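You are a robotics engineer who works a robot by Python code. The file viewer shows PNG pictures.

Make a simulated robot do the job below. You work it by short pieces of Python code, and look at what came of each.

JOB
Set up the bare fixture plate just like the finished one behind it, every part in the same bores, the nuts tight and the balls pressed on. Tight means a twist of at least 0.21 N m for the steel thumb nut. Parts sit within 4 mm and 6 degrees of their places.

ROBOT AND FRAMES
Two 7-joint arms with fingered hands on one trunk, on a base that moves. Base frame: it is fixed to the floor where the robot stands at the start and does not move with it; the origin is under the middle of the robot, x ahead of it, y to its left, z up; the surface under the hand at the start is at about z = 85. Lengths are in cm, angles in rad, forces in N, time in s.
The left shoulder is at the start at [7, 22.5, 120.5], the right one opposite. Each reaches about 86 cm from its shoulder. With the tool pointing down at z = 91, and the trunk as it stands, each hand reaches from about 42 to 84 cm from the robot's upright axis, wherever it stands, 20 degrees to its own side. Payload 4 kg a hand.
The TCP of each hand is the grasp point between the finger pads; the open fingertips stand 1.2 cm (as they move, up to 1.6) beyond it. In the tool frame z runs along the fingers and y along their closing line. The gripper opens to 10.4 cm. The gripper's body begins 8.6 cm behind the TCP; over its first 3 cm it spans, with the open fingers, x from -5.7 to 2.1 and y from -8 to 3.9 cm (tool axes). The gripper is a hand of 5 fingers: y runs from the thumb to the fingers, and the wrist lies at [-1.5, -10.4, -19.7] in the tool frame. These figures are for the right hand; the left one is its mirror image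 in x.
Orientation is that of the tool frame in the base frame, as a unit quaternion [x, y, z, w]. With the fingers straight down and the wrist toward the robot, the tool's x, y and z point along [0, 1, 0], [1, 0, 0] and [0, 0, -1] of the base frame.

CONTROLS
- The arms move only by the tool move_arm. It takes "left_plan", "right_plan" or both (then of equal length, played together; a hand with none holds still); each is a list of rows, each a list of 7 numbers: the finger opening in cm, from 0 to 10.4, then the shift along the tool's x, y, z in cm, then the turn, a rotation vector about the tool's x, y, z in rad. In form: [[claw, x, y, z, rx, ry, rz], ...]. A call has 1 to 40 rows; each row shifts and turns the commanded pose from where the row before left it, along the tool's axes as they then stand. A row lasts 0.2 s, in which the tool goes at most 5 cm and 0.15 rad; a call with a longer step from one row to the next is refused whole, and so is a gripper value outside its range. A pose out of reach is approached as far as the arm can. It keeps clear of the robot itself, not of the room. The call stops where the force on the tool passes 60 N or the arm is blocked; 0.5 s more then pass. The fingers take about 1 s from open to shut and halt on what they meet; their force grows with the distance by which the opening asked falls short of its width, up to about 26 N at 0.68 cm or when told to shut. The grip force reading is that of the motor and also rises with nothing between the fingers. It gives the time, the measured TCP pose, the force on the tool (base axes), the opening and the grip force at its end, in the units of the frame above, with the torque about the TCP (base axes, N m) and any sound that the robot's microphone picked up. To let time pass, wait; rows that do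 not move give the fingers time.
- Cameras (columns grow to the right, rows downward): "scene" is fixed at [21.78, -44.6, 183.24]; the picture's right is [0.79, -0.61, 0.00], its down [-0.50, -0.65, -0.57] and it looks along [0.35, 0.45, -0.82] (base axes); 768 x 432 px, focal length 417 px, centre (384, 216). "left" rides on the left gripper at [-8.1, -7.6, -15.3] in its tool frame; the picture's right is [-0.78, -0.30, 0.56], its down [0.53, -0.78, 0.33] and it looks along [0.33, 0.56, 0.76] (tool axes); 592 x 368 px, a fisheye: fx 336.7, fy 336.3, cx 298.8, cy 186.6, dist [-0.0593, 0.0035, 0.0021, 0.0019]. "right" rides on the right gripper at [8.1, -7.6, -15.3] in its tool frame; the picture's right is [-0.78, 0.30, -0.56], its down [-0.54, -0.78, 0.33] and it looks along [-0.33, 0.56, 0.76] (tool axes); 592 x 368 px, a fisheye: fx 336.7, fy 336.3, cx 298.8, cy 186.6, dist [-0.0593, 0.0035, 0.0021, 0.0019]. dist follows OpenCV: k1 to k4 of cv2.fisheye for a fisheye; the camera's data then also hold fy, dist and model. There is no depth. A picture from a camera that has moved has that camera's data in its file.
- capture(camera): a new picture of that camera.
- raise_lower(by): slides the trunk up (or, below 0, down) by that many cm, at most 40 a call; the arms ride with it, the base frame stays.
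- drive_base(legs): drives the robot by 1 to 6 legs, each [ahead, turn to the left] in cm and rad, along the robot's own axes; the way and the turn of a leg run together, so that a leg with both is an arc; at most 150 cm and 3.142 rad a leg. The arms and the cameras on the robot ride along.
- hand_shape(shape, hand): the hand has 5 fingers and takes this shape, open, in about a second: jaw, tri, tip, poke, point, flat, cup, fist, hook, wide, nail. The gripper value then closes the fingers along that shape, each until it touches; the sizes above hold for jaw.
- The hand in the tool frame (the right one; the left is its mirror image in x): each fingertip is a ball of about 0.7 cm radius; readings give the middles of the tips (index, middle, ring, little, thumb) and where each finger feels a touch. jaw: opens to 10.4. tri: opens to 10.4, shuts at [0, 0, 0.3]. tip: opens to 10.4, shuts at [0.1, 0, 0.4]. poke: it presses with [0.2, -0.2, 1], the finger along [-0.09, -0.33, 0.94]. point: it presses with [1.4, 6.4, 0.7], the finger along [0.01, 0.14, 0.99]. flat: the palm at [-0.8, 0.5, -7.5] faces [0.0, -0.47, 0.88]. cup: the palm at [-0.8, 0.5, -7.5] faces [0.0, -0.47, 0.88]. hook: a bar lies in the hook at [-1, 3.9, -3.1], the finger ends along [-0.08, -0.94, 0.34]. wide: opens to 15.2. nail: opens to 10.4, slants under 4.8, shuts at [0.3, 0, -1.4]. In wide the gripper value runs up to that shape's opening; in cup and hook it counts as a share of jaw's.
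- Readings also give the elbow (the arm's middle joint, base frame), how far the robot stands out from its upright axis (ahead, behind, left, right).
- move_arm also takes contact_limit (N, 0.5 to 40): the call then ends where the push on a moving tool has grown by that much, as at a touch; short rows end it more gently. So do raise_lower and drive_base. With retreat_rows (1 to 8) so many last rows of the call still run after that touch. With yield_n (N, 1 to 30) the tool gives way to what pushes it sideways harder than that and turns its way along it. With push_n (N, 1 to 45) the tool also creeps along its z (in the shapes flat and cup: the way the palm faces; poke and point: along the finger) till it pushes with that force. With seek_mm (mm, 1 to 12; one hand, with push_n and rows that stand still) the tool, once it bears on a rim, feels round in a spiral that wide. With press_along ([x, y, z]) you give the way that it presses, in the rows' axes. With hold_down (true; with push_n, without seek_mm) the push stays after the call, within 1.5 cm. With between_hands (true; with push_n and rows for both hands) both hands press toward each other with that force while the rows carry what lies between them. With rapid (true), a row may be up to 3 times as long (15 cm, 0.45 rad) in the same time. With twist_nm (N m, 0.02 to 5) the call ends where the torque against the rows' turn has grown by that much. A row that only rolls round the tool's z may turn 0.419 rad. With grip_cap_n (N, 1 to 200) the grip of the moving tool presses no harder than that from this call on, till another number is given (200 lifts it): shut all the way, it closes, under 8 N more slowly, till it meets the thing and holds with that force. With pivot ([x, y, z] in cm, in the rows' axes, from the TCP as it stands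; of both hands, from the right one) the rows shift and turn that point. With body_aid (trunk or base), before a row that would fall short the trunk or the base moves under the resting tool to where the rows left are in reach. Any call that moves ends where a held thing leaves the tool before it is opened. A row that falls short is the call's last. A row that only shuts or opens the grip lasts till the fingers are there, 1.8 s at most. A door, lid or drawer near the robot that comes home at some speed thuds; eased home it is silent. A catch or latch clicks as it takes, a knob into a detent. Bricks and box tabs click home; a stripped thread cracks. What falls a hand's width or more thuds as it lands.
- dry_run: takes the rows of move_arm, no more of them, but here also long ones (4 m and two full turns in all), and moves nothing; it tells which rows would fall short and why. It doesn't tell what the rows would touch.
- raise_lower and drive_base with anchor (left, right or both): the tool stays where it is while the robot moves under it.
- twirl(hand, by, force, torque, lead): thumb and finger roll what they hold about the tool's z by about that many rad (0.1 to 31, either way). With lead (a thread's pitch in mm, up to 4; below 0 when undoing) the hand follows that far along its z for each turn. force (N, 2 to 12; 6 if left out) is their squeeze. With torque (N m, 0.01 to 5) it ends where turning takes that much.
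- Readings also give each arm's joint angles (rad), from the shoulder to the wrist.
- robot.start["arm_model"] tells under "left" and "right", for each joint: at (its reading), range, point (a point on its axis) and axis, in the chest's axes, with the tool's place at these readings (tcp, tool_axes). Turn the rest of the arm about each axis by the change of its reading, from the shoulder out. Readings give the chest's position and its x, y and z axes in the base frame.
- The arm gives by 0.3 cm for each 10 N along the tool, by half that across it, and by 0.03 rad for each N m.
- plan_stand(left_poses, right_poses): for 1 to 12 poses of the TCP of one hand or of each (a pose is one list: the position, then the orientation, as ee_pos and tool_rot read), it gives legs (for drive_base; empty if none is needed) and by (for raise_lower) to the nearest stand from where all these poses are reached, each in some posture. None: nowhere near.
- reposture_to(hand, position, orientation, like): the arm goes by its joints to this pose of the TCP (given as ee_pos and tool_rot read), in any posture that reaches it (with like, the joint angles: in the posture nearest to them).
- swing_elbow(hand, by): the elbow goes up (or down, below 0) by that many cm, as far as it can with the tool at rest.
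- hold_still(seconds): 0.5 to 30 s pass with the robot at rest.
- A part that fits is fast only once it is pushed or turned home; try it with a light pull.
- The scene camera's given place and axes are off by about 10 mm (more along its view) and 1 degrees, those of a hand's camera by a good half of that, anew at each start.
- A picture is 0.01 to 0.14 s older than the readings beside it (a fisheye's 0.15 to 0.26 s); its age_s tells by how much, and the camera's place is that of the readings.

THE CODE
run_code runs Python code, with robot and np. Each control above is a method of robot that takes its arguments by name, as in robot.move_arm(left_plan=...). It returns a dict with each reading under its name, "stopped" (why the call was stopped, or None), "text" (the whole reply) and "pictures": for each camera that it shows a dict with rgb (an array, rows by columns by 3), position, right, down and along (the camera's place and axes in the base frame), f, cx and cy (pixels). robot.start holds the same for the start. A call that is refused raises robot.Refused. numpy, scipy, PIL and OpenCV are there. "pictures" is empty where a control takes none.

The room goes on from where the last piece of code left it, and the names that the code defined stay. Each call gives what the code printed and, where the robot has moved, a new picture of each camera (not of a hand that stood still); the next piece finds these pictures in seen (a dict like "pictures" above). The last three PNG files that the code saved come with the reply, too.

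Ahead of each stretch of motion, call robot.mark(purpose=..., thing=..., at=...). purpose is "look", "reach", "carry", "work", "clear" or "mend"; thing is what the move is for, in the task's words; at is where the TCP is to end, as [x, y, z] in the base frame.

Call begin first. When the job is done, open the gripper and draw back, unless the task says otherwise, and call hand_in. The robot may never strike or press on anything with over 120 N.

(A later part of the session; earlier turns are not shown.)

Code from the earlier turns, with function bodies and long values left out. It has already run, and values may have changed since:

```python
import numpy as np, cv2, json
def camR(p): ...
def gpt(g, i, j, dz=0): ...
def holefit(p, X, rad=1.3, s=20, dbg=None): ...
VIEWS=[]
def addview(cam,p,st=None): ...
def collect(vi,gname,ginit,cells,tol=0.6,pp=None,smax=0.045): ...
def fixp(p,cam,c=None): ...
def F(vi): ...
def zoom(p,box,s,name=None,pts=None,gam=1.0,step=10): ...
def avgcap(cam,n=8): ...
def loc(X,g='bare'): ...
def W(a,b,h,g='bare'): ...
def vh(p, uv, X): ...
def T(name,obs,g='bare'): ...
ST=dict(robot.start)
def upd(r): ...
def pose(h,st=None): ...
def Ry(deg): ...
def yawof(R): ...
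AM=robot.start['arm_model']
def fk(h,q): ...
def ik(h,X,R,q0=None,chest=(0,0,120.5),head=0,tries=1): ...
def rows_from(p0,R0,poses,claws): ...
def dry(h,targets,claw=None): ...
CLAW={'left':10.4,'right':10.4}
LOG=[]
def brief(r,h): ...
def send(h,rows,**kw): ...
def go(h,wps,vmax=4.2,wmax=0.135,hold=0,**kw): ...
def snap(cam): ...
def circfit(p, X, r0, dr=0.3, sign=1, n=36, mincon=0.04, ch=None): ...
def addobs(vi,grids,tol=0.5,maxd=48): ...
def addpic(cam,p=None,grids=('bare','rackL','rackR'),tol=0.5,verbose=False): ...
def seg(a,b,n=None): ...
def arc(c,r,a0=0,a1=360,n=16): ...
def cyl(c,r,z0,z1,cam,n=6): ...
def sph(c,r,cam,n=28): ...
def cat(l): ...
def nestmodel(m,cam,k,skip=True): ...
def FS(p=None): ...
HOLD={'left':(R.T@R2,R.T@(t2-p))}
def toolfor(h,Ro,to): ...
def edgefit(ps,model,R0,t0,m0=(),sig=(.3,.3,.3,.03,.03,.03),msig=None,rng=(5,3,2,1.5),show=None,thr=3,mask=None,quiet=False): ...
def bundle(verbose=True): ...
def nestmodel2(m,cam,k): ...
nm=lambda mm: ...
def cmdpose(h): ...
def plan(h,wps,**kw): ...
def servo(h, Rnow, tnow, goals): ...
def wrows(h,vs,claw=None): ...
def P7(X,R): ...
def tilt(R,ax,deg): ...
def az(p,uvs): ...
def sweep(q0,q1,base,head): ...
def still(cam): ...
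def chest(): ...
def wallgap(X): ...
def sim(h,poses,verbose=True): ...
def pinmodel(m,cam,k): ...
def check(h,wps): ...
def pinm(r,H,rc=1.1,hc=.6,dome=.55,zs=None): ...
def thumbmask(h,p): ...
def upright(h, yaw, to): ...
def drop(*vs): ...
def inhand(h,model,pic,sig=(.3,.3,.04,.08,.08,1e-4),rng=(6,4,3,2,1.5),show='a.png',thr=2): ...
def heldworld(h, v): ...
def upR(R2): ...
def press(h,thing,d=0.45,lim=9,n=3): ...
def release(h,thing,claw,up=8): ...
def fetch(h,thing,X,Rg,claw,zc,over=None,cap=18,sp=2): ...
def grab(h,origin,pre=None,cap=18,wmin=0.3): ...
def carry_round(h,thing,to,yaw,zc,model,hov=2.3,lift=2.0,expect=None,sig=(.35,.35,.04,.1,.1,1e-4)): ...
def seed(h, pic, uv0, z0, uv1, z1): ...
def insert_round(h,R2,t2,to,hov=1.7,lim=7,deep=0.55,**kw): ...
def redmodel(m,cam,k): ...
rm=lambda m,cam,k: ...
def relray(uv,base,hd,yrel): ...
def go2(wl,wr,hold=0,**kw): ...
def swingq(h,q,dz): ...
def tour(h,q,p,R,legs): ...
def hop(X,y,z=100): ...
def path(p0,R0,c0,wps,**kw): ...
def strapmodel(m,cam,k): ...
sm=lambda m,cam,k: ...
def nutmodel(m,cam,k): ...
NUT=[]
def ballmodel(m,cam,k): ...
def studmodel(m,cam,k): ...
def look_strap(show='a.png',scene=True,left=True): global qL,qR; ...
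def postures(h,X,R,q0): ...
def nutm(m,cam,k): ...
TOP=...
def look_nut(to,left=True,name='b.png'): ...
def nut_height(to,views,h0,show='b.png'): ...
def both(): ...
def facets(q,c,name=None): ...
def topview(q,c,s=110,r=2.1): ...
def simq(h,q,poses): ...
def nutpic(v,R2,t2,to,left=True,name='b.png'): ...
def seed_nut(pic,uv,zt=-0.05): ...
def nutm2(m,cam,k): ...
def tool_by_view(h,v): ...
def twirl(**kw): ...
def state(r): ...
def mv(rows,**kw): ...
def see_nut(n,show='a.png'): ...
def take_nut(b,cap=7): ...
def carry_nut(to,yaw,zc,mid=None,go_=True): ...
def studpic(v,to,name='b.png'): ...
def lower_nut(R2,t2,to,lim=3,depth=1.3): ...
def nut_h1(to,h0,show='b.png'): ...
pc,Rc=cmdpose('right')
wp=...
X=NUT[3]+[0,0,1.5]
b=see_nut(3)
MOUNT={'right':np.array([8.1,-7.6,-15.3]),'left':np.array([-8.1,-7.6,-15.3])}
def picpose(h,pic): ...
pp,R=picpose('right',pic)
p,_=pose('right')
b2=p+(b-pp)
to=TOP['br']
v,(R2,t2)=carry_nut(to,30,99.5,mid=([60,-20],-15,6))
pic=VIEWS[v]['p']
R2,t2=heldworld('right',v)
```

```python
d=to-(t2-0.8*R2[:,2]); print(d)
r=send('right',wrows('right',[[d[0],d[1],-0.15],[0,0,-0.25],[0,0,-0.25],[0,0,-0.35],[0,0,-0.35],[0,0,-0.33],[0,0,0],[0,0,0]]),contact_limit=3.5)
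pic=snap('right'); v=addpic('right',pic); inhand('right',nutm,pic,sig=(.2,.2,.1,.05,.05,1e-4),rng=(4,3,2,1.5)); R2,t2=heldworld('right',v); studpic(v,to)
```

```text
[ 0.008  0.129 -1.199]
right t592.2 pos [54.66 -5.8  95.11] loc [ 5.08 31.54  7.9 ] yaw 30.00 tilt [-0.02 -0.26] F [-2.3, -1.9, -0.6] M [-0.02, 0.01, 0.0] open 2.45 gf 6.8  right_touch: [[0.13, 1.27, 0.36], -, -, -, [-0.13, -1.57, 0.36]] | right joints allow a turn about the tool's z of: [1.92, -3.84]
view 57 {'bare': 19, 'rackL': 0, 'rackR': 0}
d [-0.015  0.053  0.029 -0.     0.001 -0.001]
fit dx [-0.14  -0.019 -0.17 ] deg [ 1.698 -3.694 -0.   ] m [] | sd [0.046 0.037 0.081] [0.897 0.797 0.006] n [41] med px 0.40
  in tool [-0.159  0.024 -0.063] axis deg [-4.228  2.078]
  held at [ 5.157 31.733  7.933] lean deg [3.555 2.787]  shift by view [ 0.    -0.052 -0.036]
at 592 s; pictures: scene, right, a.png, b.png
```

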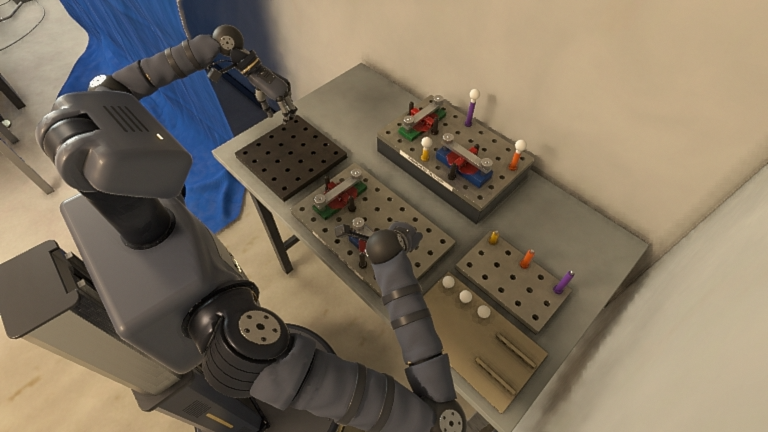

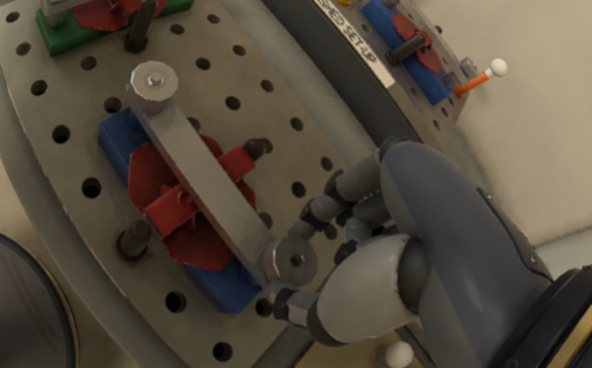

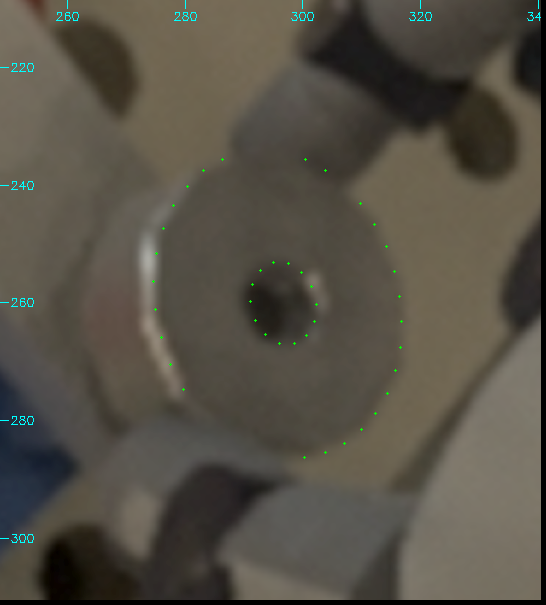

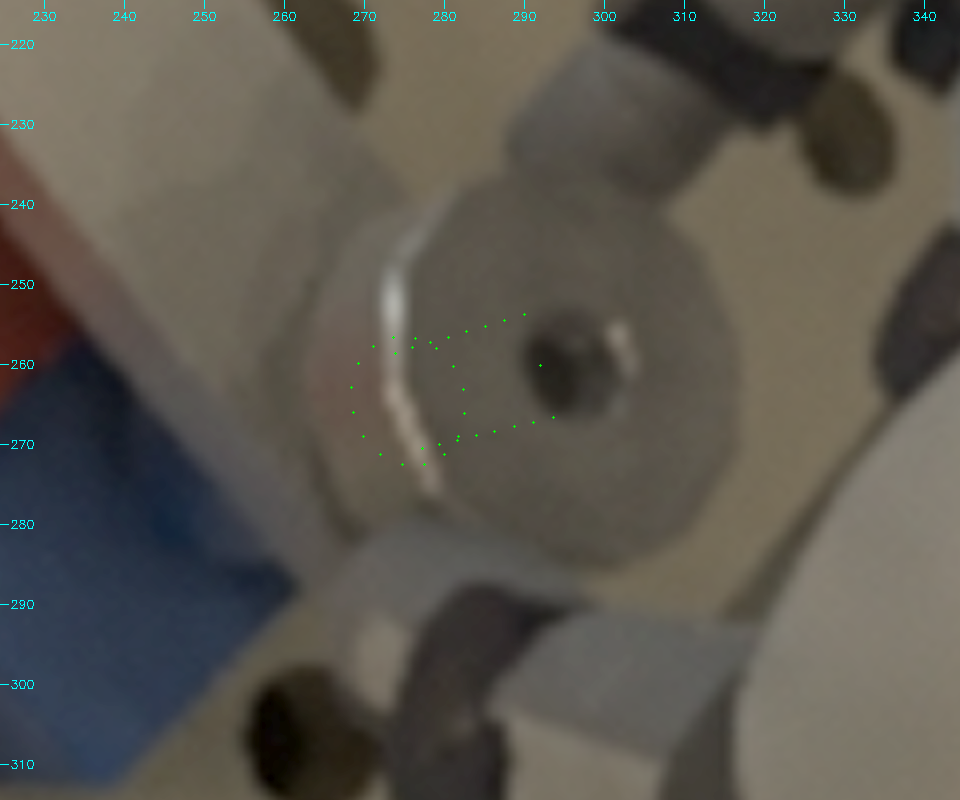

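```python
robot.mark(purpose='work',thing='thumb nut',at=(to+[0,0,-0.35]).tolist())
r=send('right',[[3.5,-0.03,-0.08,0.03,0,0,0]])
r=twirl(by=19.5,force=6,lead=1.25,torque=0.27)
r=upd(robot.hold_still(seconds=0.5))
v0,t0=nut_h1(to,7.5)
```

```text
right t593.7 pos [54.68 -5.8  95.1 ] loc [ 5.1  31.55  7.89] yaw 30.00 tilt [-0.02 -0.26] F [0.0, 0.3, -0.4] M [0.0, -0.03, -0.01] open 3.49 gf 0.0  right joints allow a turn about the tool's z of: [1.92, -3.84]
right t653.4 pos [54.68 -5.83 94.61] loc [ 5.1  31.58  7.4 ] yaw 30.00 tilt [ 0.38 -0.48] F [1.2, 0.7, -0.9] M [0.01, -0.01, -0.02] open 3.00 gf 0.0  fingers rolled: 19.53 | strokes: 29
view 58 {'bare': 17, 'rackL': 0, 'rackR': 0}
d [ 0.013 -0.028  0.065 -0.     0.002 -0.   ]
fit dx [-0.056 -0.079 -0.055] deg [-0.028 -0.041  0.   ] m [] | sd [0.031 0.015 0.048] [0.168 0.166 0.006] n [43] med px 0.35
nut top [ 4.985 31.678  7.437] in tool [-0.01  -0.222 -0.044]
at 654 s; pictures: scene, right, b.png
```

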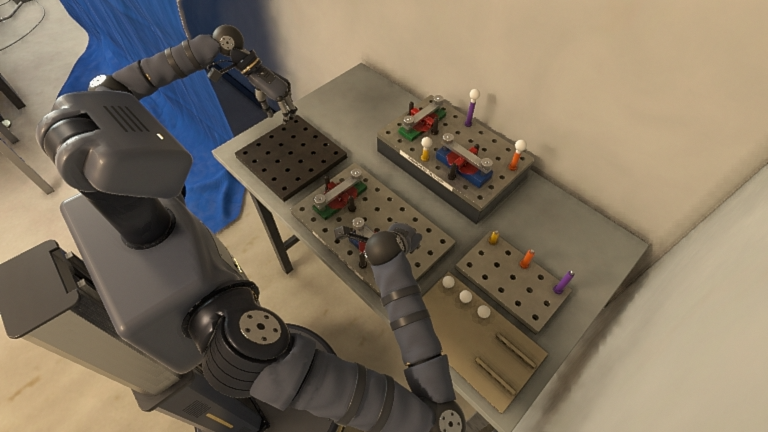

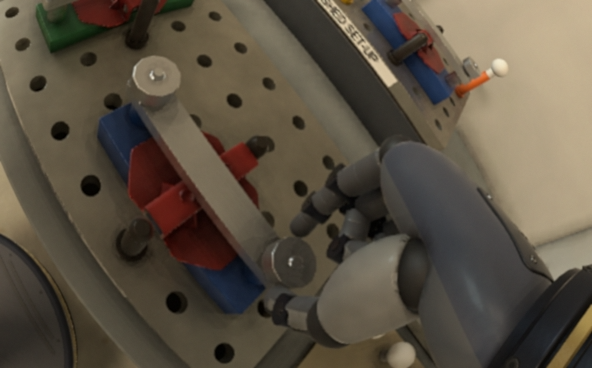

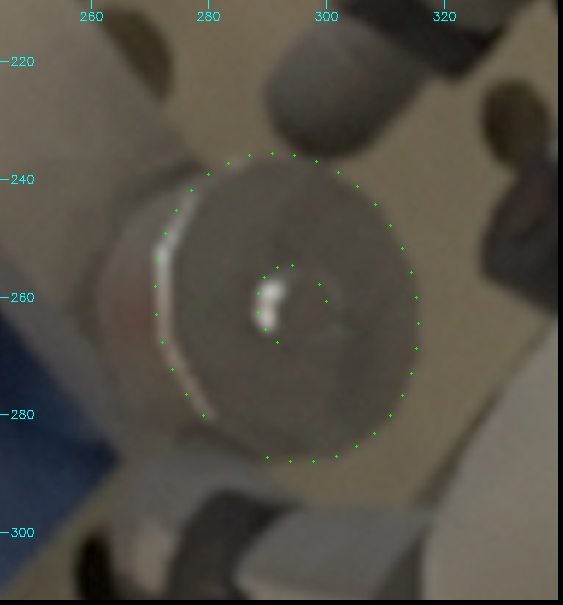

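```python
r=twirl(by=7,force=8,lead=1.25,torque=0.27)
r=upd(robot.hold_still(seconds=0.5))
v1,t1=nut_h1(to,7.45); print(ST['right_elbow'])
```

```text
right t692.2 pos [54.23 -6.99 94.59] loc [ 4.5  32.67  7.38] yaw -43.95 tilt [ 0.44 -0.44] F [0.7, 0.1, -0.4] M [-0.01, 0.01, 0.01] open 3.80 gf 0.1  fingers rolled: 6.999 | strokes: 10
view 59 {'bare': 12, 'rackL': 0, 'rackR': 4}
d [ 0.059 -0.043 -0.088  0.001 -0.001  0.001]
fit dx [ 0.035 -0.103 -0.052] deg [ 0.04  -0.001 -0.   ] m [] | sd [0.009 0.039 0.07 ] [0.171 0.171 0.006] n [32] med px 0.35
nut top [ 5.072 31.715  7.39 ] in tool [ 1.022 -0.406  0.097]
[46.38, -31.82, 116.06]
at 693 s; pictures: scene, right, b.png
```

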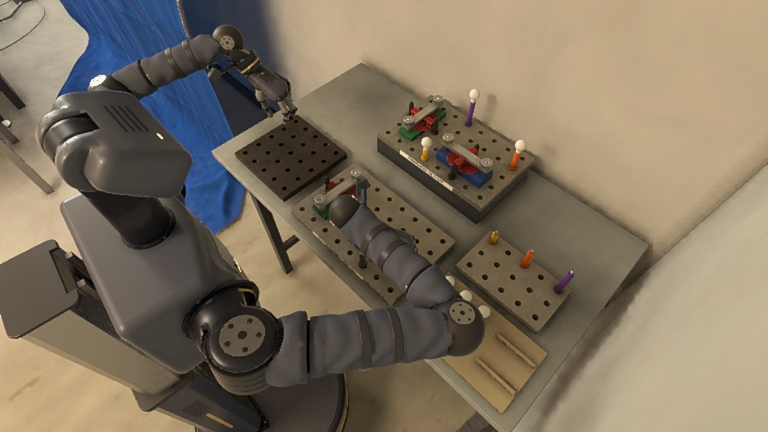

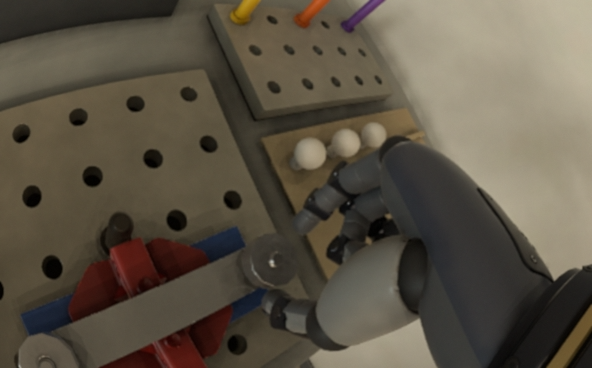

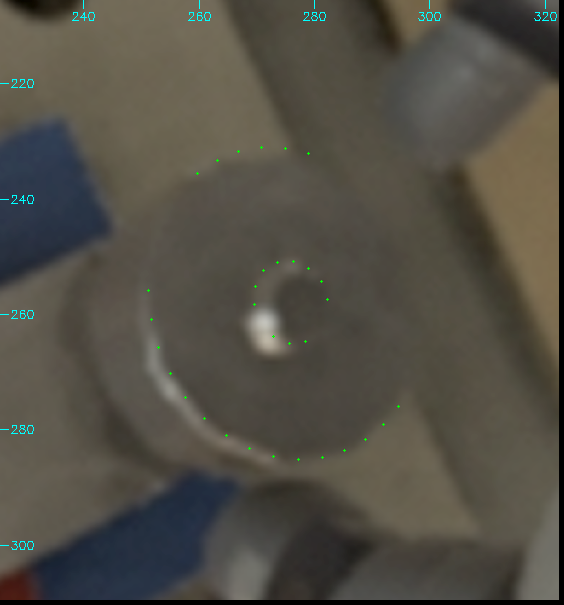

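```python
pc,Rc=cmdpose('right'); print('cmd',loc(pc),yawof(Rc),ST['right_joint angles'],ST['chest position'])
NT={'br':W(5.03,31.68,7.43),'bl':W(4.95,18.44,7.45),'gn':W(3.47,5.02,6.19),'gf':W(16.59,4.97,6.18)}
for y0 in (25,45,60):
    wp=[(pc+[0,0,1.5],Rc,4,1),(NT['br']+[0,0,3.2],Ry(y0),4)]
    ps1,_=path(pc,Rc,4,wp); q1=sim('right',ps1)[-1][0]
    ps2,_=path(NT['br']+[0,0,3.2],Ry(y0),4,[(NT['br'],Ry(y0),4),(NT['br'],Ry(y0-40),4)]); simq('right',q1,ps2)
pl,Rl=cmdpose('left'); print(pl,yawof(Rl),ST['left_joint angles'])
for k in ('gf','gn'):
  for y0 in (-10,-30,-50):
    ps1,_=path(pl,Rl,4,[(NT[k]+[0,0,4],Ry(y0),4,2),(NT[k],Ry(y0),4)]); o=sim('left',ps1,verbose=False); q1=o[-1][0]
    ps2,_=path(NT[k],Ry(y0),4,[(NT[k],Ry(y0-40),4)]); old=ST['left_joint angles']; ST['left_joint angles']=list(q1); o2=sim('left',ps2,verbose=False); ST['left_joint angles']=old
    print(k,y0,q1.round(2),o[-1][1].round(0),'->',o2[-1][0].round(2),o2[-1][1].round(0))
print(np.array(AM['left']['range']).round(2).tolist())
```

```text
cmd [ 4.5   32.739  7.377] -44.130232234426096 [1.422, 0.586, -1.634, 2.199, 0.925, -2.007, 2.325] [9.68, 6.27, 120.09]
end q [ 1.59  0.98 -1.69  2.33  0.94 -1.14  1.1 ] elbow [ 38.1 -41.7 120.2] min wall gap elbow 13.8 wrist 42.5 err 0.39
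end q [ 1.46  0.73 -1.68  2.31  0.78 -1.7   1.87] elbow [ 43.8 -35.6 117.1] min wall gap elbow 13.8 wrist 42.5 err 0.00
end q [ 1.62  1.04 -1.73  2.26  1.18 -0.91  0.59] elbow [ 36.5 -42.9 120.8] min wall gap elbow 12.8 wrist 39.5 err 0.38
end q [ 1.48  0.86 -1.7   2.34  0.74 -1.41  1.53] elbow [ 41.  -39.  117.8] min wall gap elbow 12.8 wrist 39.5 err 0.00
end q [ 1.64  1.05 -1.75  2.17  1.45 -0.82  0.14] elbow [ 36.3 -43.1 121.1] min wall gap elbow 12.6 wrist 37.9 err 0.39
end q [ 1.52  0.95 -1.73  2.33  0.79 -1.18  1.24] elbow [ 38.9 -41.  118.6] min wall gap elbow 12.7 wrist 37.9 err 0.00
[ 53.042  44.908 102.969] -59.910189798839156 [0.538, 1.417, -0.354, 1.838, 1.93, -1.309, -0.761]
gf -10 [ 0.81  0.68 -0.86  2.02  0.64 -1.48  0.77] [ 36.  49. 103.] -> [ 0.87  0.77 -0.86  1.85  1.18 -1.21 -0.07] [ 35.  51. 105.]
gf -30 [ 0.8   0.73 -0.81  1.96  0.88 -1.32  0.36] [ 35.  50. 103.] -> [ 0.9   0.72 -0.82  1.7   1.42 -1.3  -0.52] [ 36.  50. 105.]
gf -50 [ 0.81  0.73 -0.77  1.85  1.15 -1.27 -0.09] [ 35.  51. 104.] -> [ 0.94  0.63 -0.81  1.54  1.56 -1.48 -0.92] [ 38.  48. 105.]
gn -10 [ 0.67  0.77 -0.91  2.46  0.53 -1.69  1.02] [ 32.  51. 101.] -> [ 0.72  0.96 -0.88  2.33  1.04 -1.2   0.26] [ 29.  56. 106.]
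gn -30 [ 0.63  0.86 -0.82  2.42  0.75 -1.43  0.65] [ 30.  54. 103.] -> [ 0.73  0.94 -0.83  2.21  1.33 -1.21 -0.22] [ 30.  55. 106.]
gn -50 [ 0.62  0.91 -0.76  2.33  1.03 -1.28  0.22] [ 29.  55. 104.] -> [ 0.76  0.86 -0.81  2.08  1.54 -1.35 -0.63] [ 32.  54. 105.]
[[-1.15, 2.97], [-0.4, 2.57], [-2.57, 2.57], [0.03, 2.51], [-2.86, 2.86], [-2.01, 2.01], [-3.0, 3.0]]
at 693 s; pictures: scene
```

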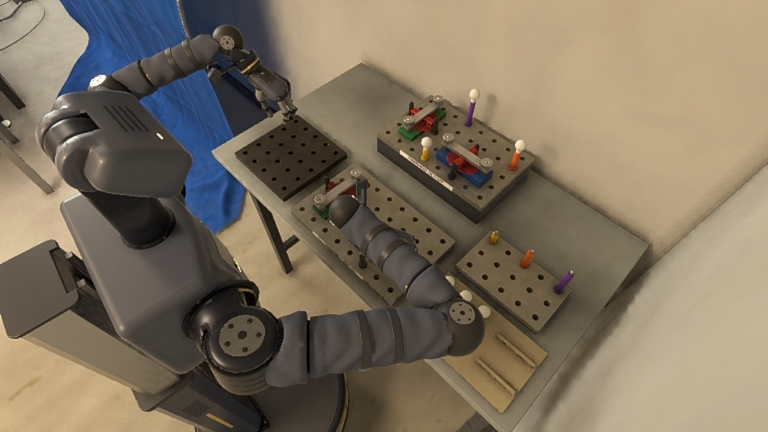

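```python
robot.mark(purpose='reach',thing='thumb nut',at=NT['br'].tolist())
wp=[(pc+[0,0,1.8],Rc,4,0.8),(NT['br']+[0,0,3.2],Ry(20),4.5)]
print(check('right',wp)); r=go('right',wp)
r=upd(robot.hand_shape(shape='tri',hand='right')); LOG.append(r); CLAW['right']=min(ST['right_opening'],10.4); brief(r,'right')
r=go('right',[(NT['br']+[0,0,1.3],Ry(20),4.3,0,0.5)],hold=3); print(ST['right_fingertips'],ST['right_elbow'])
def nut_view(h,k,show='a.png'):
    pic=snap(h); v=addpic(h,pic); q=F(v)
    _,t,_=edgefit([q],nutm,np.eye(3),NT[k],sig=(.08,.08,.04,.003,.003,1e-4),rng=(4,3,2,1.5),show=show,mask=thumbmask(h,q))
    q0=fixp(pic,h); Q=camR(q0)@camR(q).T; pp,R=picpose(h,pic); o=R.T@(q0['position']+Q@(t-q['position'])-pp)
    print('nut top',loc(t),'in tool',o); return v,t,o
v,t,o=nut_view('right','br')
```

```text
end q [ 1.58  0.96 -1.68  2.35  0.9  -1.22  1.21] elbow [ 38.8 -41.2 120.1] min wall gap elbow 14.2 wrist 43.4 err 0.41
11 rows: every row is in reach
True
right t695.4 pos [54.75 -6.05 97.81] loc [ 5.14 31.81 10.6 ] yaw 20.20 tilt [ 0.09 -0.07] F [0.2, 0.8, 0.4] M [0.0, 0.01, 0.0] open 4.46 gf 0.1  right joints allow a turn about the tool's z of: [1.745, -4.014]
right t696.3 pos [54.76 -6.03 97.8 ] loc [ 5.15 31.79 10.59] yaw 20.20 tilt [0. 0.] F [-0.2, 0.3, 0.2] M [0.0, 0.01, 0.01] open 9.99 gf 0.0  
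right t698.2 pos [54.83 -5.89 96.12] loc [ 5.24 31.66  8.91] yaw 20.20 tilt [0. 0.] F [-0.3, 0.3, 0.8] M [0.0, 0.0, 0.02] open 4.29 gf 0.1  right joints allow a turn about the tool's z of: [1.745, -4.014]
[[0.75, 2.79, 0.35], [-0.88, 2.67, 0.39], [-2.55, -0.74, -5.54], [-3.56, -0.83, -6.22], [0.08, -2.97, 0.32]] [39.27, -40.87, 121.47]
view 60 {'bare': 15, 'rackL': 0, 'rackR': 0}
d [ 0.009 -0.03   0.065 -0.001  0.001  0.   ]
fit dx [ 0.004  0.124 -0.005] deg [-0.016 -0.002  0.   ] m [] | sd [0.02  0.015 0.035] [0.17  0.167 0.006] n [34] med px 0.36
nut top [ 5.053 31.56   7.425] in tool [0.136 0.036 1.269]
at 698 s; pictures: scene, right, a.png
```

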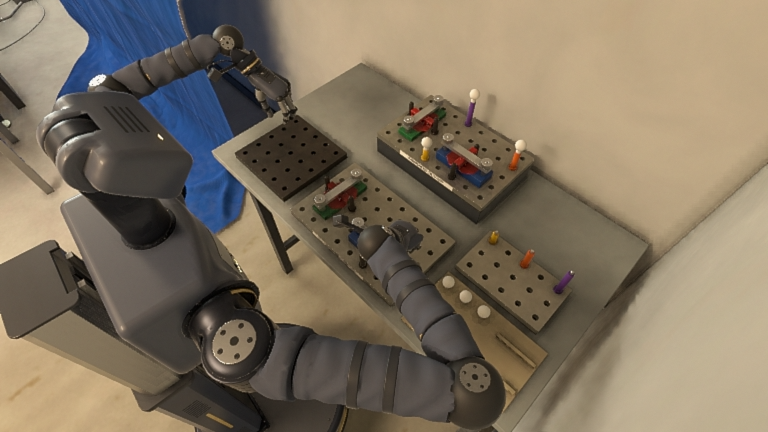

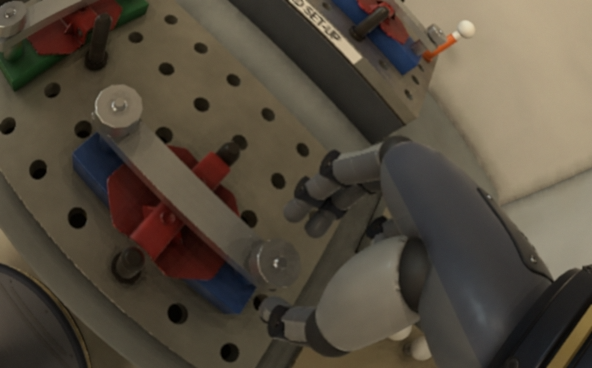

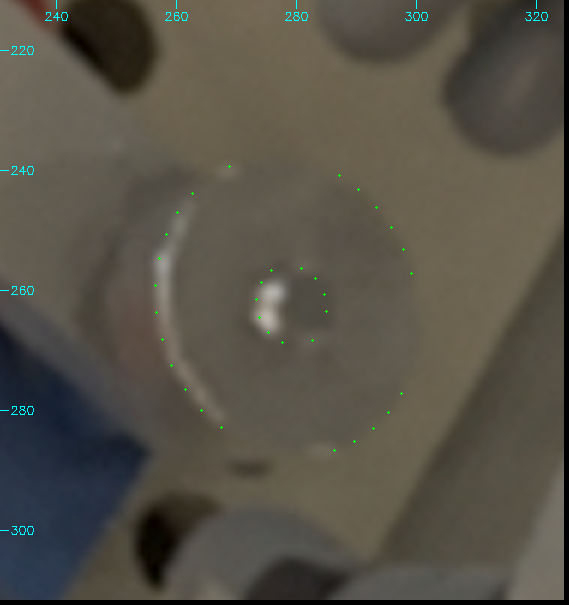

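```python
def state(r,h='right'):
    p,R=pose(h); Fm=np.array(ST.get(h+'_mean force',ST[h+'_ft_force'])); 
    print('t%.1f yaw %.1f loc %s Ftool %s M %s open %.2f gf %.1f tips %s touch %s %s'%(ST['clock'],yawof(R),loc(p).round(2),(R.T@Fm).round(1),ST[h+'_moment'],ST[h+'_opening'],ST[h+'_gripper_force'],[ST[h+'_fingertips'][k] for k in ([0,4] if ST[h+'_shape']=='tip' else [0,1,4])],[l for l in r['text'].split('\n') if l.startswith(h+'_touch')],r['stopped'] or ''))
def mv(rows,h='right',**kw):
    r=upd(robot.move_arm(**{h+'_plan':rows},**kw)); CLAW[h]=rows[-1][0]; LOG.append(r); state(r,h); return r
def hs(h,s=0.5):
    r=upd(robot.hold_still(seconds=s)); state(r,h); return r
def grip_nut(h,o,cap=20):
    d=o+[0,0,0.2]; c=CLAW[h]
    return mv([[c,d[0],d[1],d[2]*.35,0,0,0],[c,0,0,d[2]*.4,0,0,0],[c-.4,0,0,d[2]*.25,0,0,0],[0,0,0,0,0,0,0],[0,0,0,0,0,0,0],[0,0,0,0,0,0,0]],h,grip_cap_n=cap)
r=grip_nut('right',np.array([0.1,0.03,1.27]))
robot.mark(purpose='work',thing='thumb nut',at=pose('right')[0].tolist())
if abs(ST['right_moment'][2])<0.1 and ST['right_opening']>1.8:
    r=mv([[0,0,0,0,0,0,0.05]]*12,twist_nm=0.27); r=hs('right')
```

```text
t701.0 yaw 20.2 loc [ 5.18 31.45  7.31] Ftool [ 0.9 -1.8  0.2] M [0.0, -0.02, 0.03] open 2.03 gf 20.5 tips [[0.89, 1.73, 0.37], [-1.0, 1.68, 0.36], [-0.03, -1.87, 0.29]] touch ['right_touch: [[0.59, 1.29, 0.39], [-0.65, 1.31, 0.37], -, -, [-0.03, -1.43, 0.32]]'] 
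t705.4 yaw -12.0 loc [ 5.01 31.75  7.36] Ftool [-0.2 -2.   0.2] M [0.01, -0.02, 0.27] open 1.84 gf 20.1 tips [[0.94, 1.67, 0.33], [-0.89, 1.49, 0.46], [-0.25, -1.76, 0.31]] touch ['right_touch: [[0.79, 1.31, 0.27], [-0.7, 1.0, 0.39], -, -, [-0.1, -1.36, 0.26]]'] stopped in row 12 (right hand): the torque grew by the amount asked; the commanded pose is now the measured one
t706.0 yaw -11.9 loc [ 5.01 31.76  7.36] Ftool [-4.2 -1.3 -0. ] M [0.01, -0.02, 0.35] open 1.89 gf 19.7 tips [[0.81, 1.75, 0.32], [-0.96, 1.4, 0.32], [-0.25, -1.76, 0.31]] touch ['right_touch: [[0.66, 1.25, 0.33], [-0.74, 1.11, 0.3], -, -, [-0.02, -1.34, 0.31]]']
at 706 s; pictures: scene, right
```

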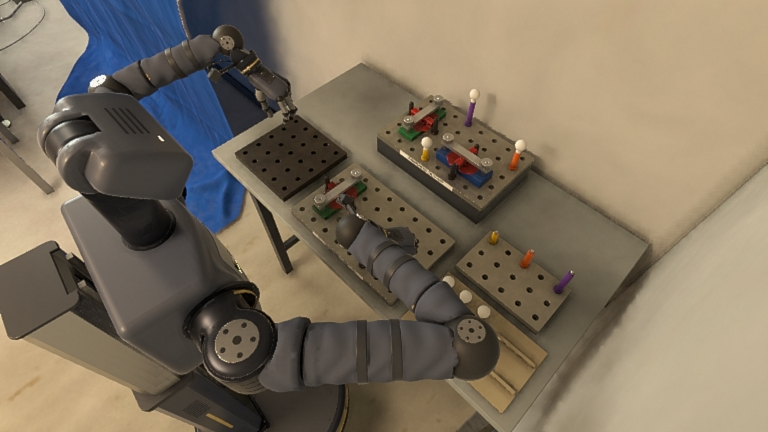

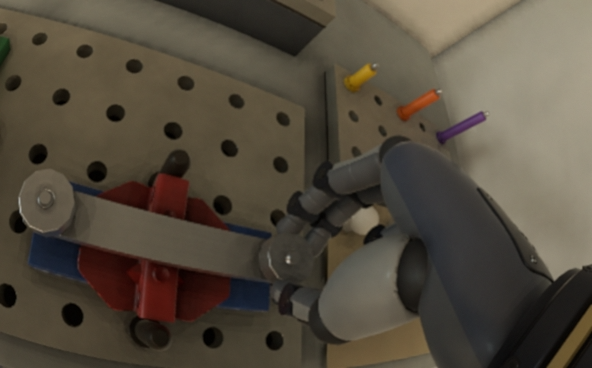

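```python
print([l for r_ in LOG[-3:] for l in r_['text'].split('\n') if 'sound' in l.lower() or 'heard' in l.lower()])
robot.mark(purpose='clear',thing='thumb nut',at=(pose('right')[0]+[0,0,2.5]).tolist())
r=mv([[4.3,0,0,0,0,0,0]])
robot.mark(purpose='reach',thing='thumb nut',at=NT['bl'].tolist())
pc,Rc=cmdpose('right')
wp=[(np.r_[pc[:2],97.6],Rc,4.3,1.0),(np.r_[NT['bl'][:2],97.6],Ry(40),4.3,1.0),(NT['bl']+[0,0,1.3],Ry(40),4.3,0,1.0)]
if check('right',wp):
    r=go('right',wp,hold=3); print(ST['right_elbow'],ST['right_joint angles'])
    v,t,o=nut_view('right','bl')
```

```text
[]
t707.9 yaw -11.9 loc [ 5.05 31.72  7.36] Ftool [-1.6 -0.4 -0.1] M [0.05, 0.04, -0.02] open 4.37 gf 0.0 tips [[0.94, 2.74, 0.38], [-0.91, 2.92, 0.38], [-0.01, -3.0, 0.31]] touch [] 
end q [ 1.63  0.57 -1.79  2.2   0.9  -1.07  1.17] elbow [ 46.6 -31.2 121.4] min wall gap elbow 19.0 wrist 49.3 err 0.00
12 rows: every row is in reach
right t711.0 pos [52.7   7.23 95.8 ] loc [ 4.82 18.37  8.59] yaw 39.95 tilt [ 0.01 -0.26] F [0.0, 0.7, -0.8] M [-0.01, 0.0, -0.05] open 4.34 gf 0.0  right joints allow a turn about the tool's z of: [1.92, -3.84]
[46.77, -30.94, 121.19] [1.625, 0.564, -1.784, 2.203, 0.901, -1.084, 1.176]
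view 61 {'bare': 11, 'rackL': 2, 'rackR': 0}
d [-0.044 -0.001  0.022  0.     0.001 -0.   ]
fit dx [0.081 0.083 0.009] deg [-0.019 -0.013 -0.   ] m [] | sd [0.023 0.01  0.036] [0.171 0.168 0.006] n [33] med px 0.35
nut top [ 5.043 18.37   7.458] in tool [-0.069  0.263  1.135]
at 711 s; pictures: scene, right, a.png
```

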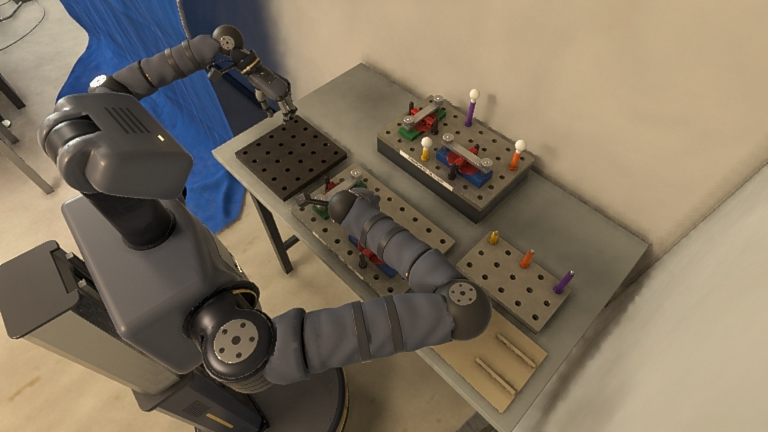

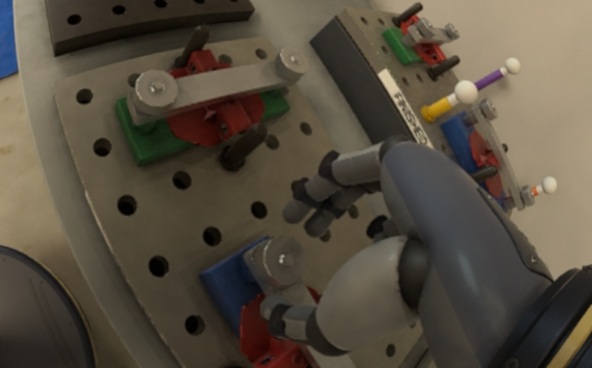

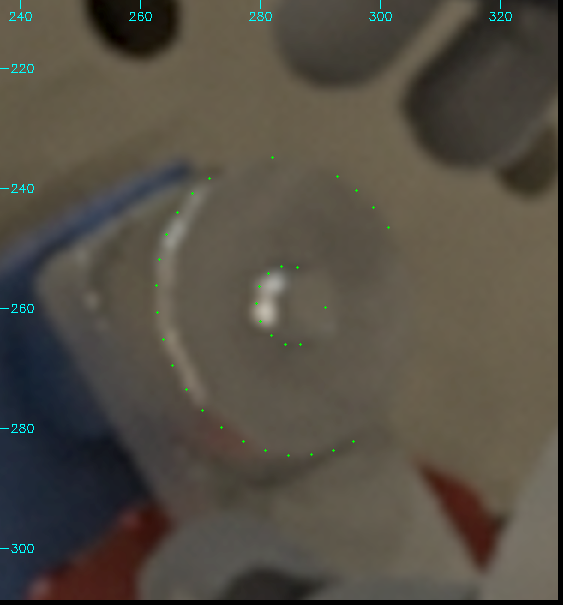

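```python
va,ta=v,t
r=grip_nut('right',np.array([-0.05,0.17,1.14]))
robot.mark(purpose='work',thing='thumb nut',at=pose('right')[0].tolist())
m0=ST['right_moment'][2]
if abs(m0)<0.15 and ST['right_opening']>1.8:
    r=mv([[0,0,0,0,0,0,0.05]]*14,twist_nm=float(np.clip(0.28-m0*.7,0.15,0.35))); r=hs('right')
```

```text
t713.4 yaw 39.9 loc [ 4.95 18.4   7.39] Ftool [ 0.5  0.5 -0.4] M [0.01, -0.01, 0.04] open 2.16 gf 19.8 tips [[0.77, 1.66, 0.41], [-0.92, 1.73, 0.29], [0.12, -1.78, 0.22]] touch ['right_touch: [[0.58, 1.34, 0.42], [-0.81, 1.19, 0.32], -, -, [-0.11, -1.39, 0.24]]'] 
t716.2 yaw 22.2 loc [ 5.01 18.28  7.33] Ftool [ 0.7  0.3 -0.4] M [-0.01, 0.02, 0.22] open 1.98 gf 20.5 tips [[0.96, 1.44, 0.39], [-0.85, 1.79, 0.43], [-0.07, -2.0, 0.19]] touch ['right_touch: [[0.53, 1.14, 0.45], [-0.81, 1.36, 0.39], -, -, [-0.15, -1.43, 0.17]]'] stopped in row 8 (right hand): the torque grew by the amount asked; the commanded pose is now the measured one
t716.7 yaw 22.2 loc [ 5.01 18.28  7.33] Ftool [ 3.  -0.4  0. ] M [0.01, -0.01, 0.26] open 1.98 gf 20.5 tips [[0.96, 1.44, 0.39], [-0.85, 1.79, 0.43], [0.08, -1.89, 0.2]] touch ['right_touch: [[0.66, 1.12, 0.38], [-0.79, 1.44, 0.35], -, -, [0.16, -1.35, 0.34]]']
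at 717 s; pictures: scene, right
```

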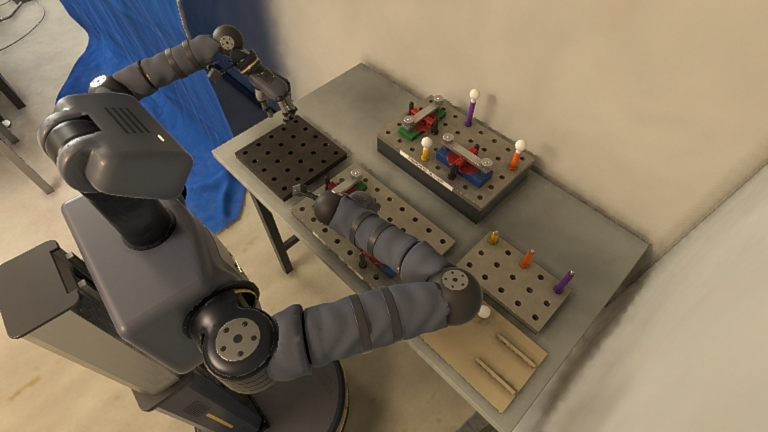

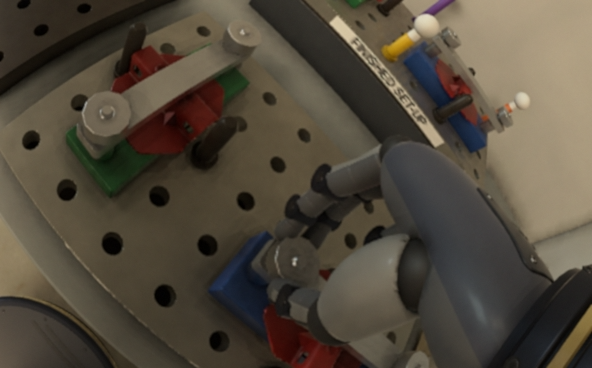

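```python
r=mv([[0,0,0,0,0,0,0.05]]*2+[[0,0,0,0,0,0,0]]*2,twist_nm=0.1); r=hs('right')
```

```text
t717.5 yaw 16.3 loc [ 5.   18.25  7.33] Ftool [ 3.8 -0.2 -0.1] M [0.0, 0.03, 0.34] open 1.98 gf 20.0 tips [[0.96, 1.44, 0.39], [-0.87, 1.92, 0.44], [0.11, -1.88, 0.21]] touch ['right_touch: [[0.52, 1.15, 0.38], [-0.63, 1.43, 0.39], -, -, [0.05, -1.34, 0.33]]'] 
t718.0 yaw 16.3 loc [ 5.   18.25  7.33] Ftool [ 3.7 -0.2  0.2] M [-0.03, 0.02, 0.32] open 1.98 gf 20.1 tips [[0.96, 1.44, 0.39], [-0.87, 1.92, 0.44], [0.11, -1.88, 0.21]] touch ['right_touch: [[0.59, 1.21, 0.48], [-0.73, 1.45, 0.39], -, -, [0.1, -1.43, 0.35]]']
at 718 s; pictures: scene, right
```

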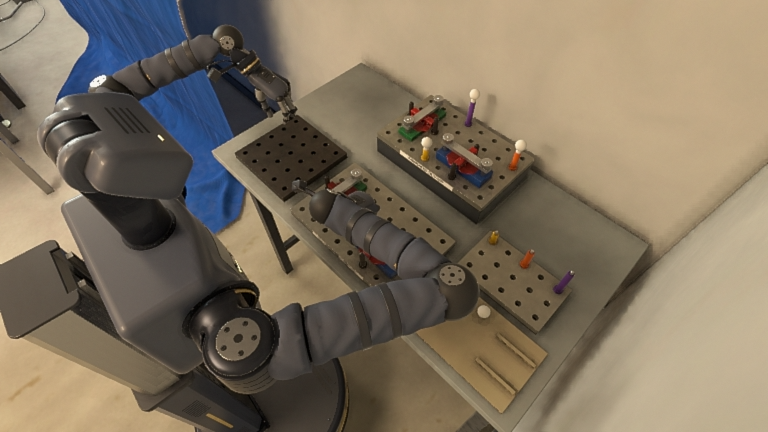

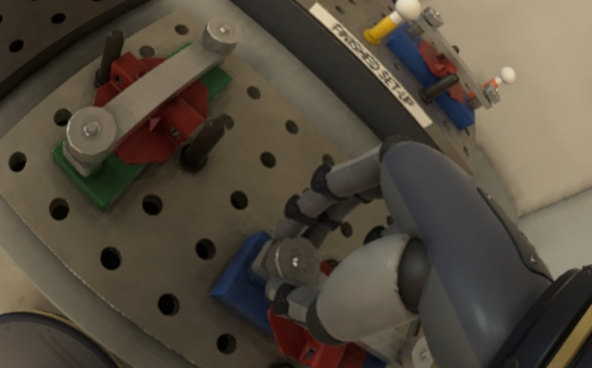

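```python
def next_nut(k,yaw,zc=97.6):
    robot.mark(purpose='clear',thing='thumb nut',at=(pose('right')[0]+[0,0,2.5]).tolist())
    r=mv([[4.3,0,0,0,0,0,0]])
    robot.mark(purpose='reach',thing='thumb nut',at=NT[k].tolist())
    pc,Rc=cmdpose('right')
    wp=[(np.r_[pc[:2],zc],Rc,4.3,1.0),(np.r_[NT[k][:2],zc],Ry(yaw),4.3,1.0),(NT[k]+[0,0,1.3],Ry(yaw),4.3,0,1.0)]
    if not check('right',wp): raise Exception('check')
    r=go('right',wp,hold=3); print(ST['right_elbow'],ST['right_joint angles'])
    return nut_view('right',k)
v,t,o=next_nut('gn',65)
```

```text
t719.5 yaw 15.7 loc [ 5.08 18.39  7.32] Ftool [ 1.3 -0.3  0. ] M [-0.01, 0.0, 0.04] open 4.29 gf 0.0 tips [[0.85, 2.81, 0.4], [-0.77, 2.85, 0.39], [0.02, -3.02, 0.27]] touch [] 
end q [ 1.57  0.22 -1.74  1.93  1.05 -0.91  0.8 ] elbow [ 50.1 -20.3 119.5] min wall gap elbow 26.8 wrist 57.4 err 0.00
13 rows: every row is in reach
right t722.9 pos [49.66 20.32 94.73] loc [3.5  5.   7.52] yaw 64.93 tilt [-0.14 -0.09] F [0.3, -1.5, -0.6] M [-0.01, -0.01, 0.01] open 4.31 gf 0.0  right joints allow a turn about the tool's z of: [2.269, -2.618]
[49.97, -20.0, 119.52] [1.564, 0.216, -1.738, 1.932, 1.051, -0.916, 0.806]
view 62 {'bare': 6, 'rackL': 12, 'rackR': 0}
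d [-0.032  0.034  0.09  -0.001  0.    -0.   ]
fit dx [-0.005  0.087  0.027] deg [-0.02  -0.032 -0.   ] m [] | sd [0.021 0.01  0.034] [0.17  0.168 0.006] n [38] med px 0.25
nut top [3.479 4.936 6.215] in tool [-0.044  0.119  1.273]
at 723 s; pictures: scene, right, a.png
```

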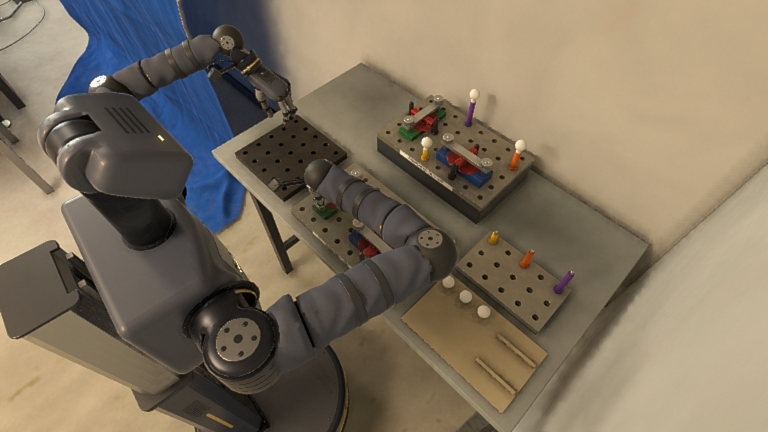

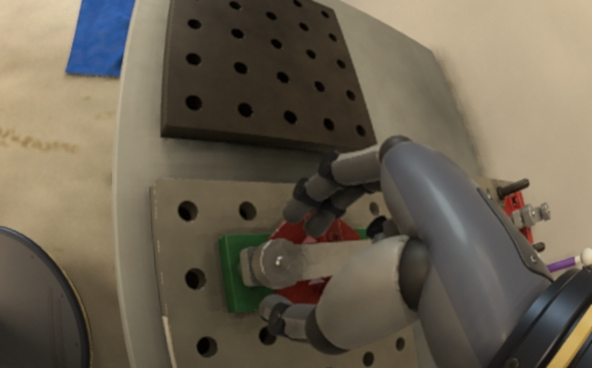

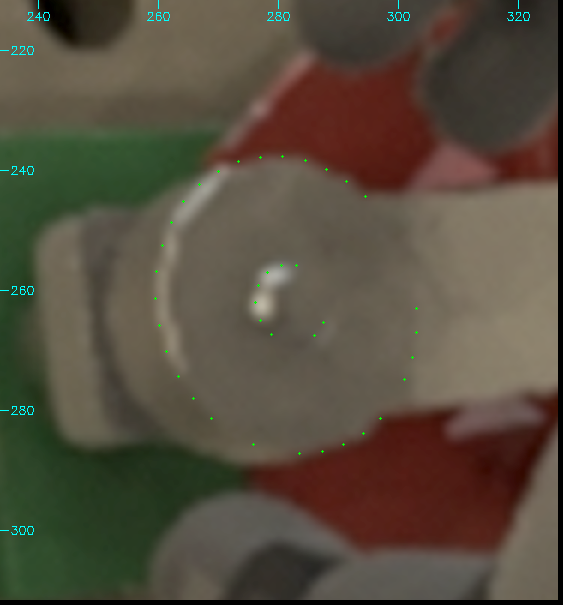

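```python
def tighten(o):
    r=grip_nut('right',o)
    robot.mark(purpose='work',thing='thumb nut',at=pose('right')[0].tolist())
    m0=ST['right_moment'][2]
    if abs(m0)>0.2 or ST['right_opening']<1.7: raise Exception('odd grip')
    r=mv([[0,0,0,0,0,0,0.05]]*15,twist_nm=float(np.clip(0.32-m0*.7,0.15,0.38))); r=hs('right')
    print([l for l in LOG[-1]['text'].split('\n') if 'sound' in l.lower() or 'heard' in l.lower()])
tighten(np.array([-0.04,0.05,1.27]))
```

```text
t725.6 yaw 64.8 loc [3.6  4.84 6.07] Ftool [ 1.  -0.2  0.6] M [0.0, 0.03, -0.03] open 2.13 gf 15.7 tips [[0.91, 1.66, 0.41], [-0.9, 1.69, 0.24], [0.02, -2.01, 0.33]] touch ['right_touch: [[0.7, 1.22, 0.44], [-0.81, 1.13, 0.26], -, -, [-0.16, -1.51, 0.34]]'] 
t729.8 yaw 38.4 loc [3.5  4.89 6.09] Ftool [ 0.8 -0.6  0.6] M [0.0, 0.04, 0.3] open 1.88 gf 20.1 tips [[0.89, 1.47, 0.39], [-1.01, 1.63, 0.38], [0.06, -1.79, 0.39]] touch ['right_touch: [[0.6, 1.27, 0.32], [-0.66, 1.32, 0.34], -, -, [0.18, -1.42, 0.31]]'] stopped in row 11 (right hand): the torque grew by the amount asked; the commanded pose is now the measured one
t730.3 yaw 38.3 loc [3.5  4.89 6.09] Ftool [ 2.9 -1.3 -0.1] M [0.0, 0.05, 0.32] open 1.88 gf 20.3 tips [[0.89, 1.47, 0.39], [-1.01, 1.63, 0.38], [0.06, -1.79, 0.39]] touch ['right_touch: [[0.53, 1.24, 0.44], [-0.77, 1.25, 0.41], -, -, [0.15, -1.34, 0.29]]'] 
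[]
at 730 s; pictures: scene, right
```

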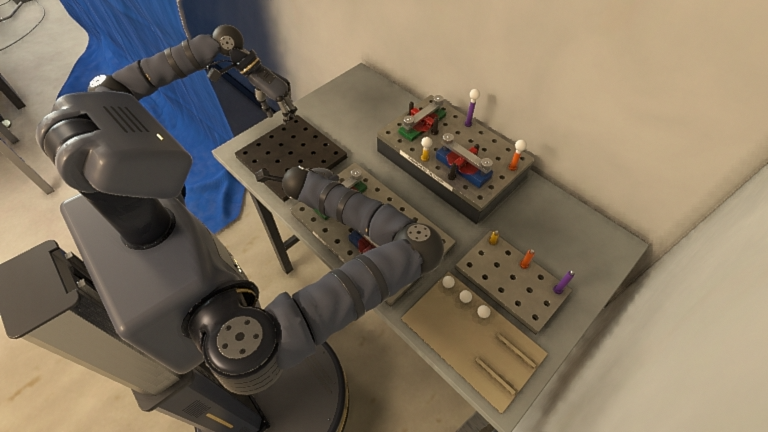

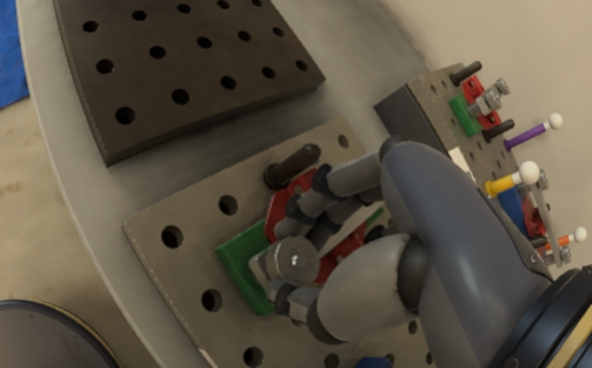

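```python
v,t,o=next_nut('gf',70,zc=96.3)
```

```text
t731.8 yaw 37.7 loc [3.52 4.88 5.91] Ftool [ 0.8 -0.3 -0.3] M [-0.02, 0.03, 0.03] open 4.21 gf 0.1 tips [[0.89, 2.78, 0.46], [-0.9, 2.86, 0.38], [0.02, -2.99, 0.31]] touch [] 
end q [ 1.51  0.13 -1.67  1.4   1.46 -0.81  0.11] elbow [ 50.3 -17.4 118. ] min wall gap elbow 34.7 wrist 63.8 err 0.00
9 rows: every row is in reach
right t734.4 pos [62.68 22.04 94.69] loc [16.63  4.98  7.48] yaw 70.19 tilt [ 0.11 -0.02] F [1.1, -0.6, -1.1] M [0.02, 0.02, 0.04] open 4.22 gf 0.1  right joints allow a turn about the tool's z of: [1.92, -1.222]
[50.3, -17.84, 117.26] [1.496, 0.138, -1.637, 1.403, 1.447, -0.84, 0.101]
view 63 {'bare': 8, 'rackL': 14, 'rackR': 0}
d [ 0.008 -0.031 -0.045  0.001  0.001  0.001]
fit dx [ 0.094 -0.061 -0.001] deg [-0.025  0.009 -0.   ] m [] | sd [0.021 0.011 0.033] [0.169 0.166 0.006] n [40] med px 0.20
nut top [16.677  5.044  6.178] in tool [-0.215  0.091  1.284]
at 734 s; pictures: scene, right, a.png
```

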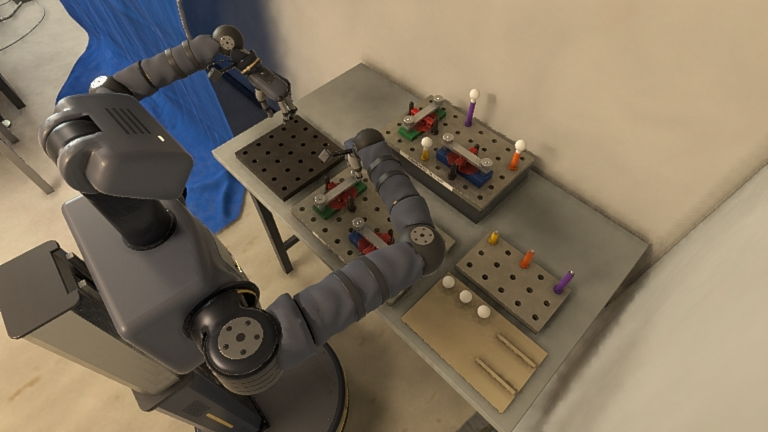

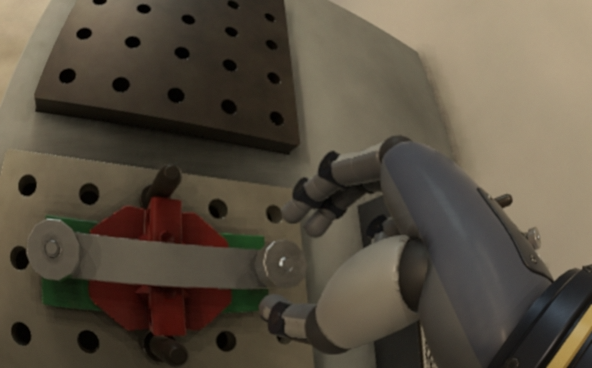

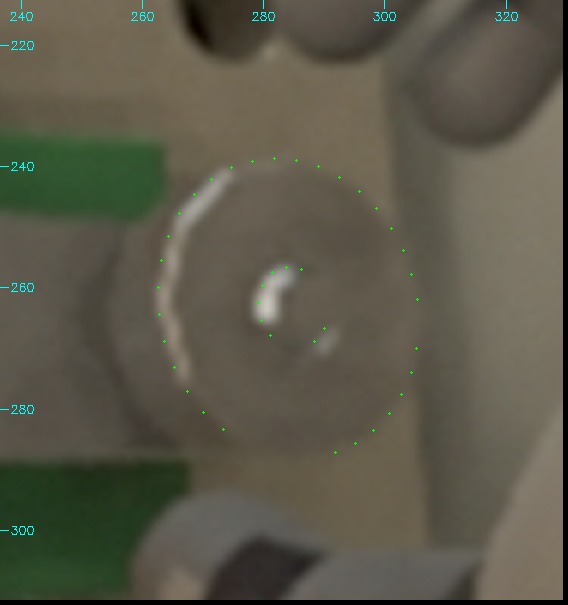

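```python
tighten(np.array([-0.19,0.04,1.28]))
```

```text
t737.2 yaw 70.2 loc [16.65  5.01  6.08] Ftool [1.1 0.8 0.3] M [0.06, 0.03, 0.01] open 2.23 gf 17.3 tips [[0.93, 1.6, 0.38], [-0.85, 1.71, 0.35], [-0.08, -1.84, 0.14]] touch ['right_touch: [[0.75, 1.19, 0.42], [-0.77, 1.27, 0.28], -, -, [-0.07, -1.38, 0.17]]'] 
t741.3 yaw 43.9 loc [16.64  4.92  6.08] Ftool [1.4 0.2 0.3] M [-0.02, 0.0, 0.35] open 1.96 gf 19.5 tips [[0.92, 1.49, 0.44], [-0.97, 1.8, 0.44], [0.06, -1.9, 0.15]] touch ['right_touch: [[0.54, 1.23, 0.31], [-0.62, 1.36, 0.45], -, -, [0.2, -1.35, 0.2]]'] stopped in row 11 (right hand): the torque grew by the amount asked; the commanded pose is now the measured one
t741.8 yaw 43.9 loc [16.64  4.92  6.08] Ftool [ 2.6 -1.5  0.1] M [0.02, 0.01, 0.33] open 2.00 gf 19.7 tips [[0.92, 1.49, 0.44], [-0.97, 1.8, 0.44], [0.06, -1.9, 0.15]] touch ['right_touch: [[0.62, 1.19, 0.45], [-0.7, 1.41, 0.49], -, -, [0.21, -1.41, 0.15]]'] 
[]
at 742 s; pictures: scene, right
```

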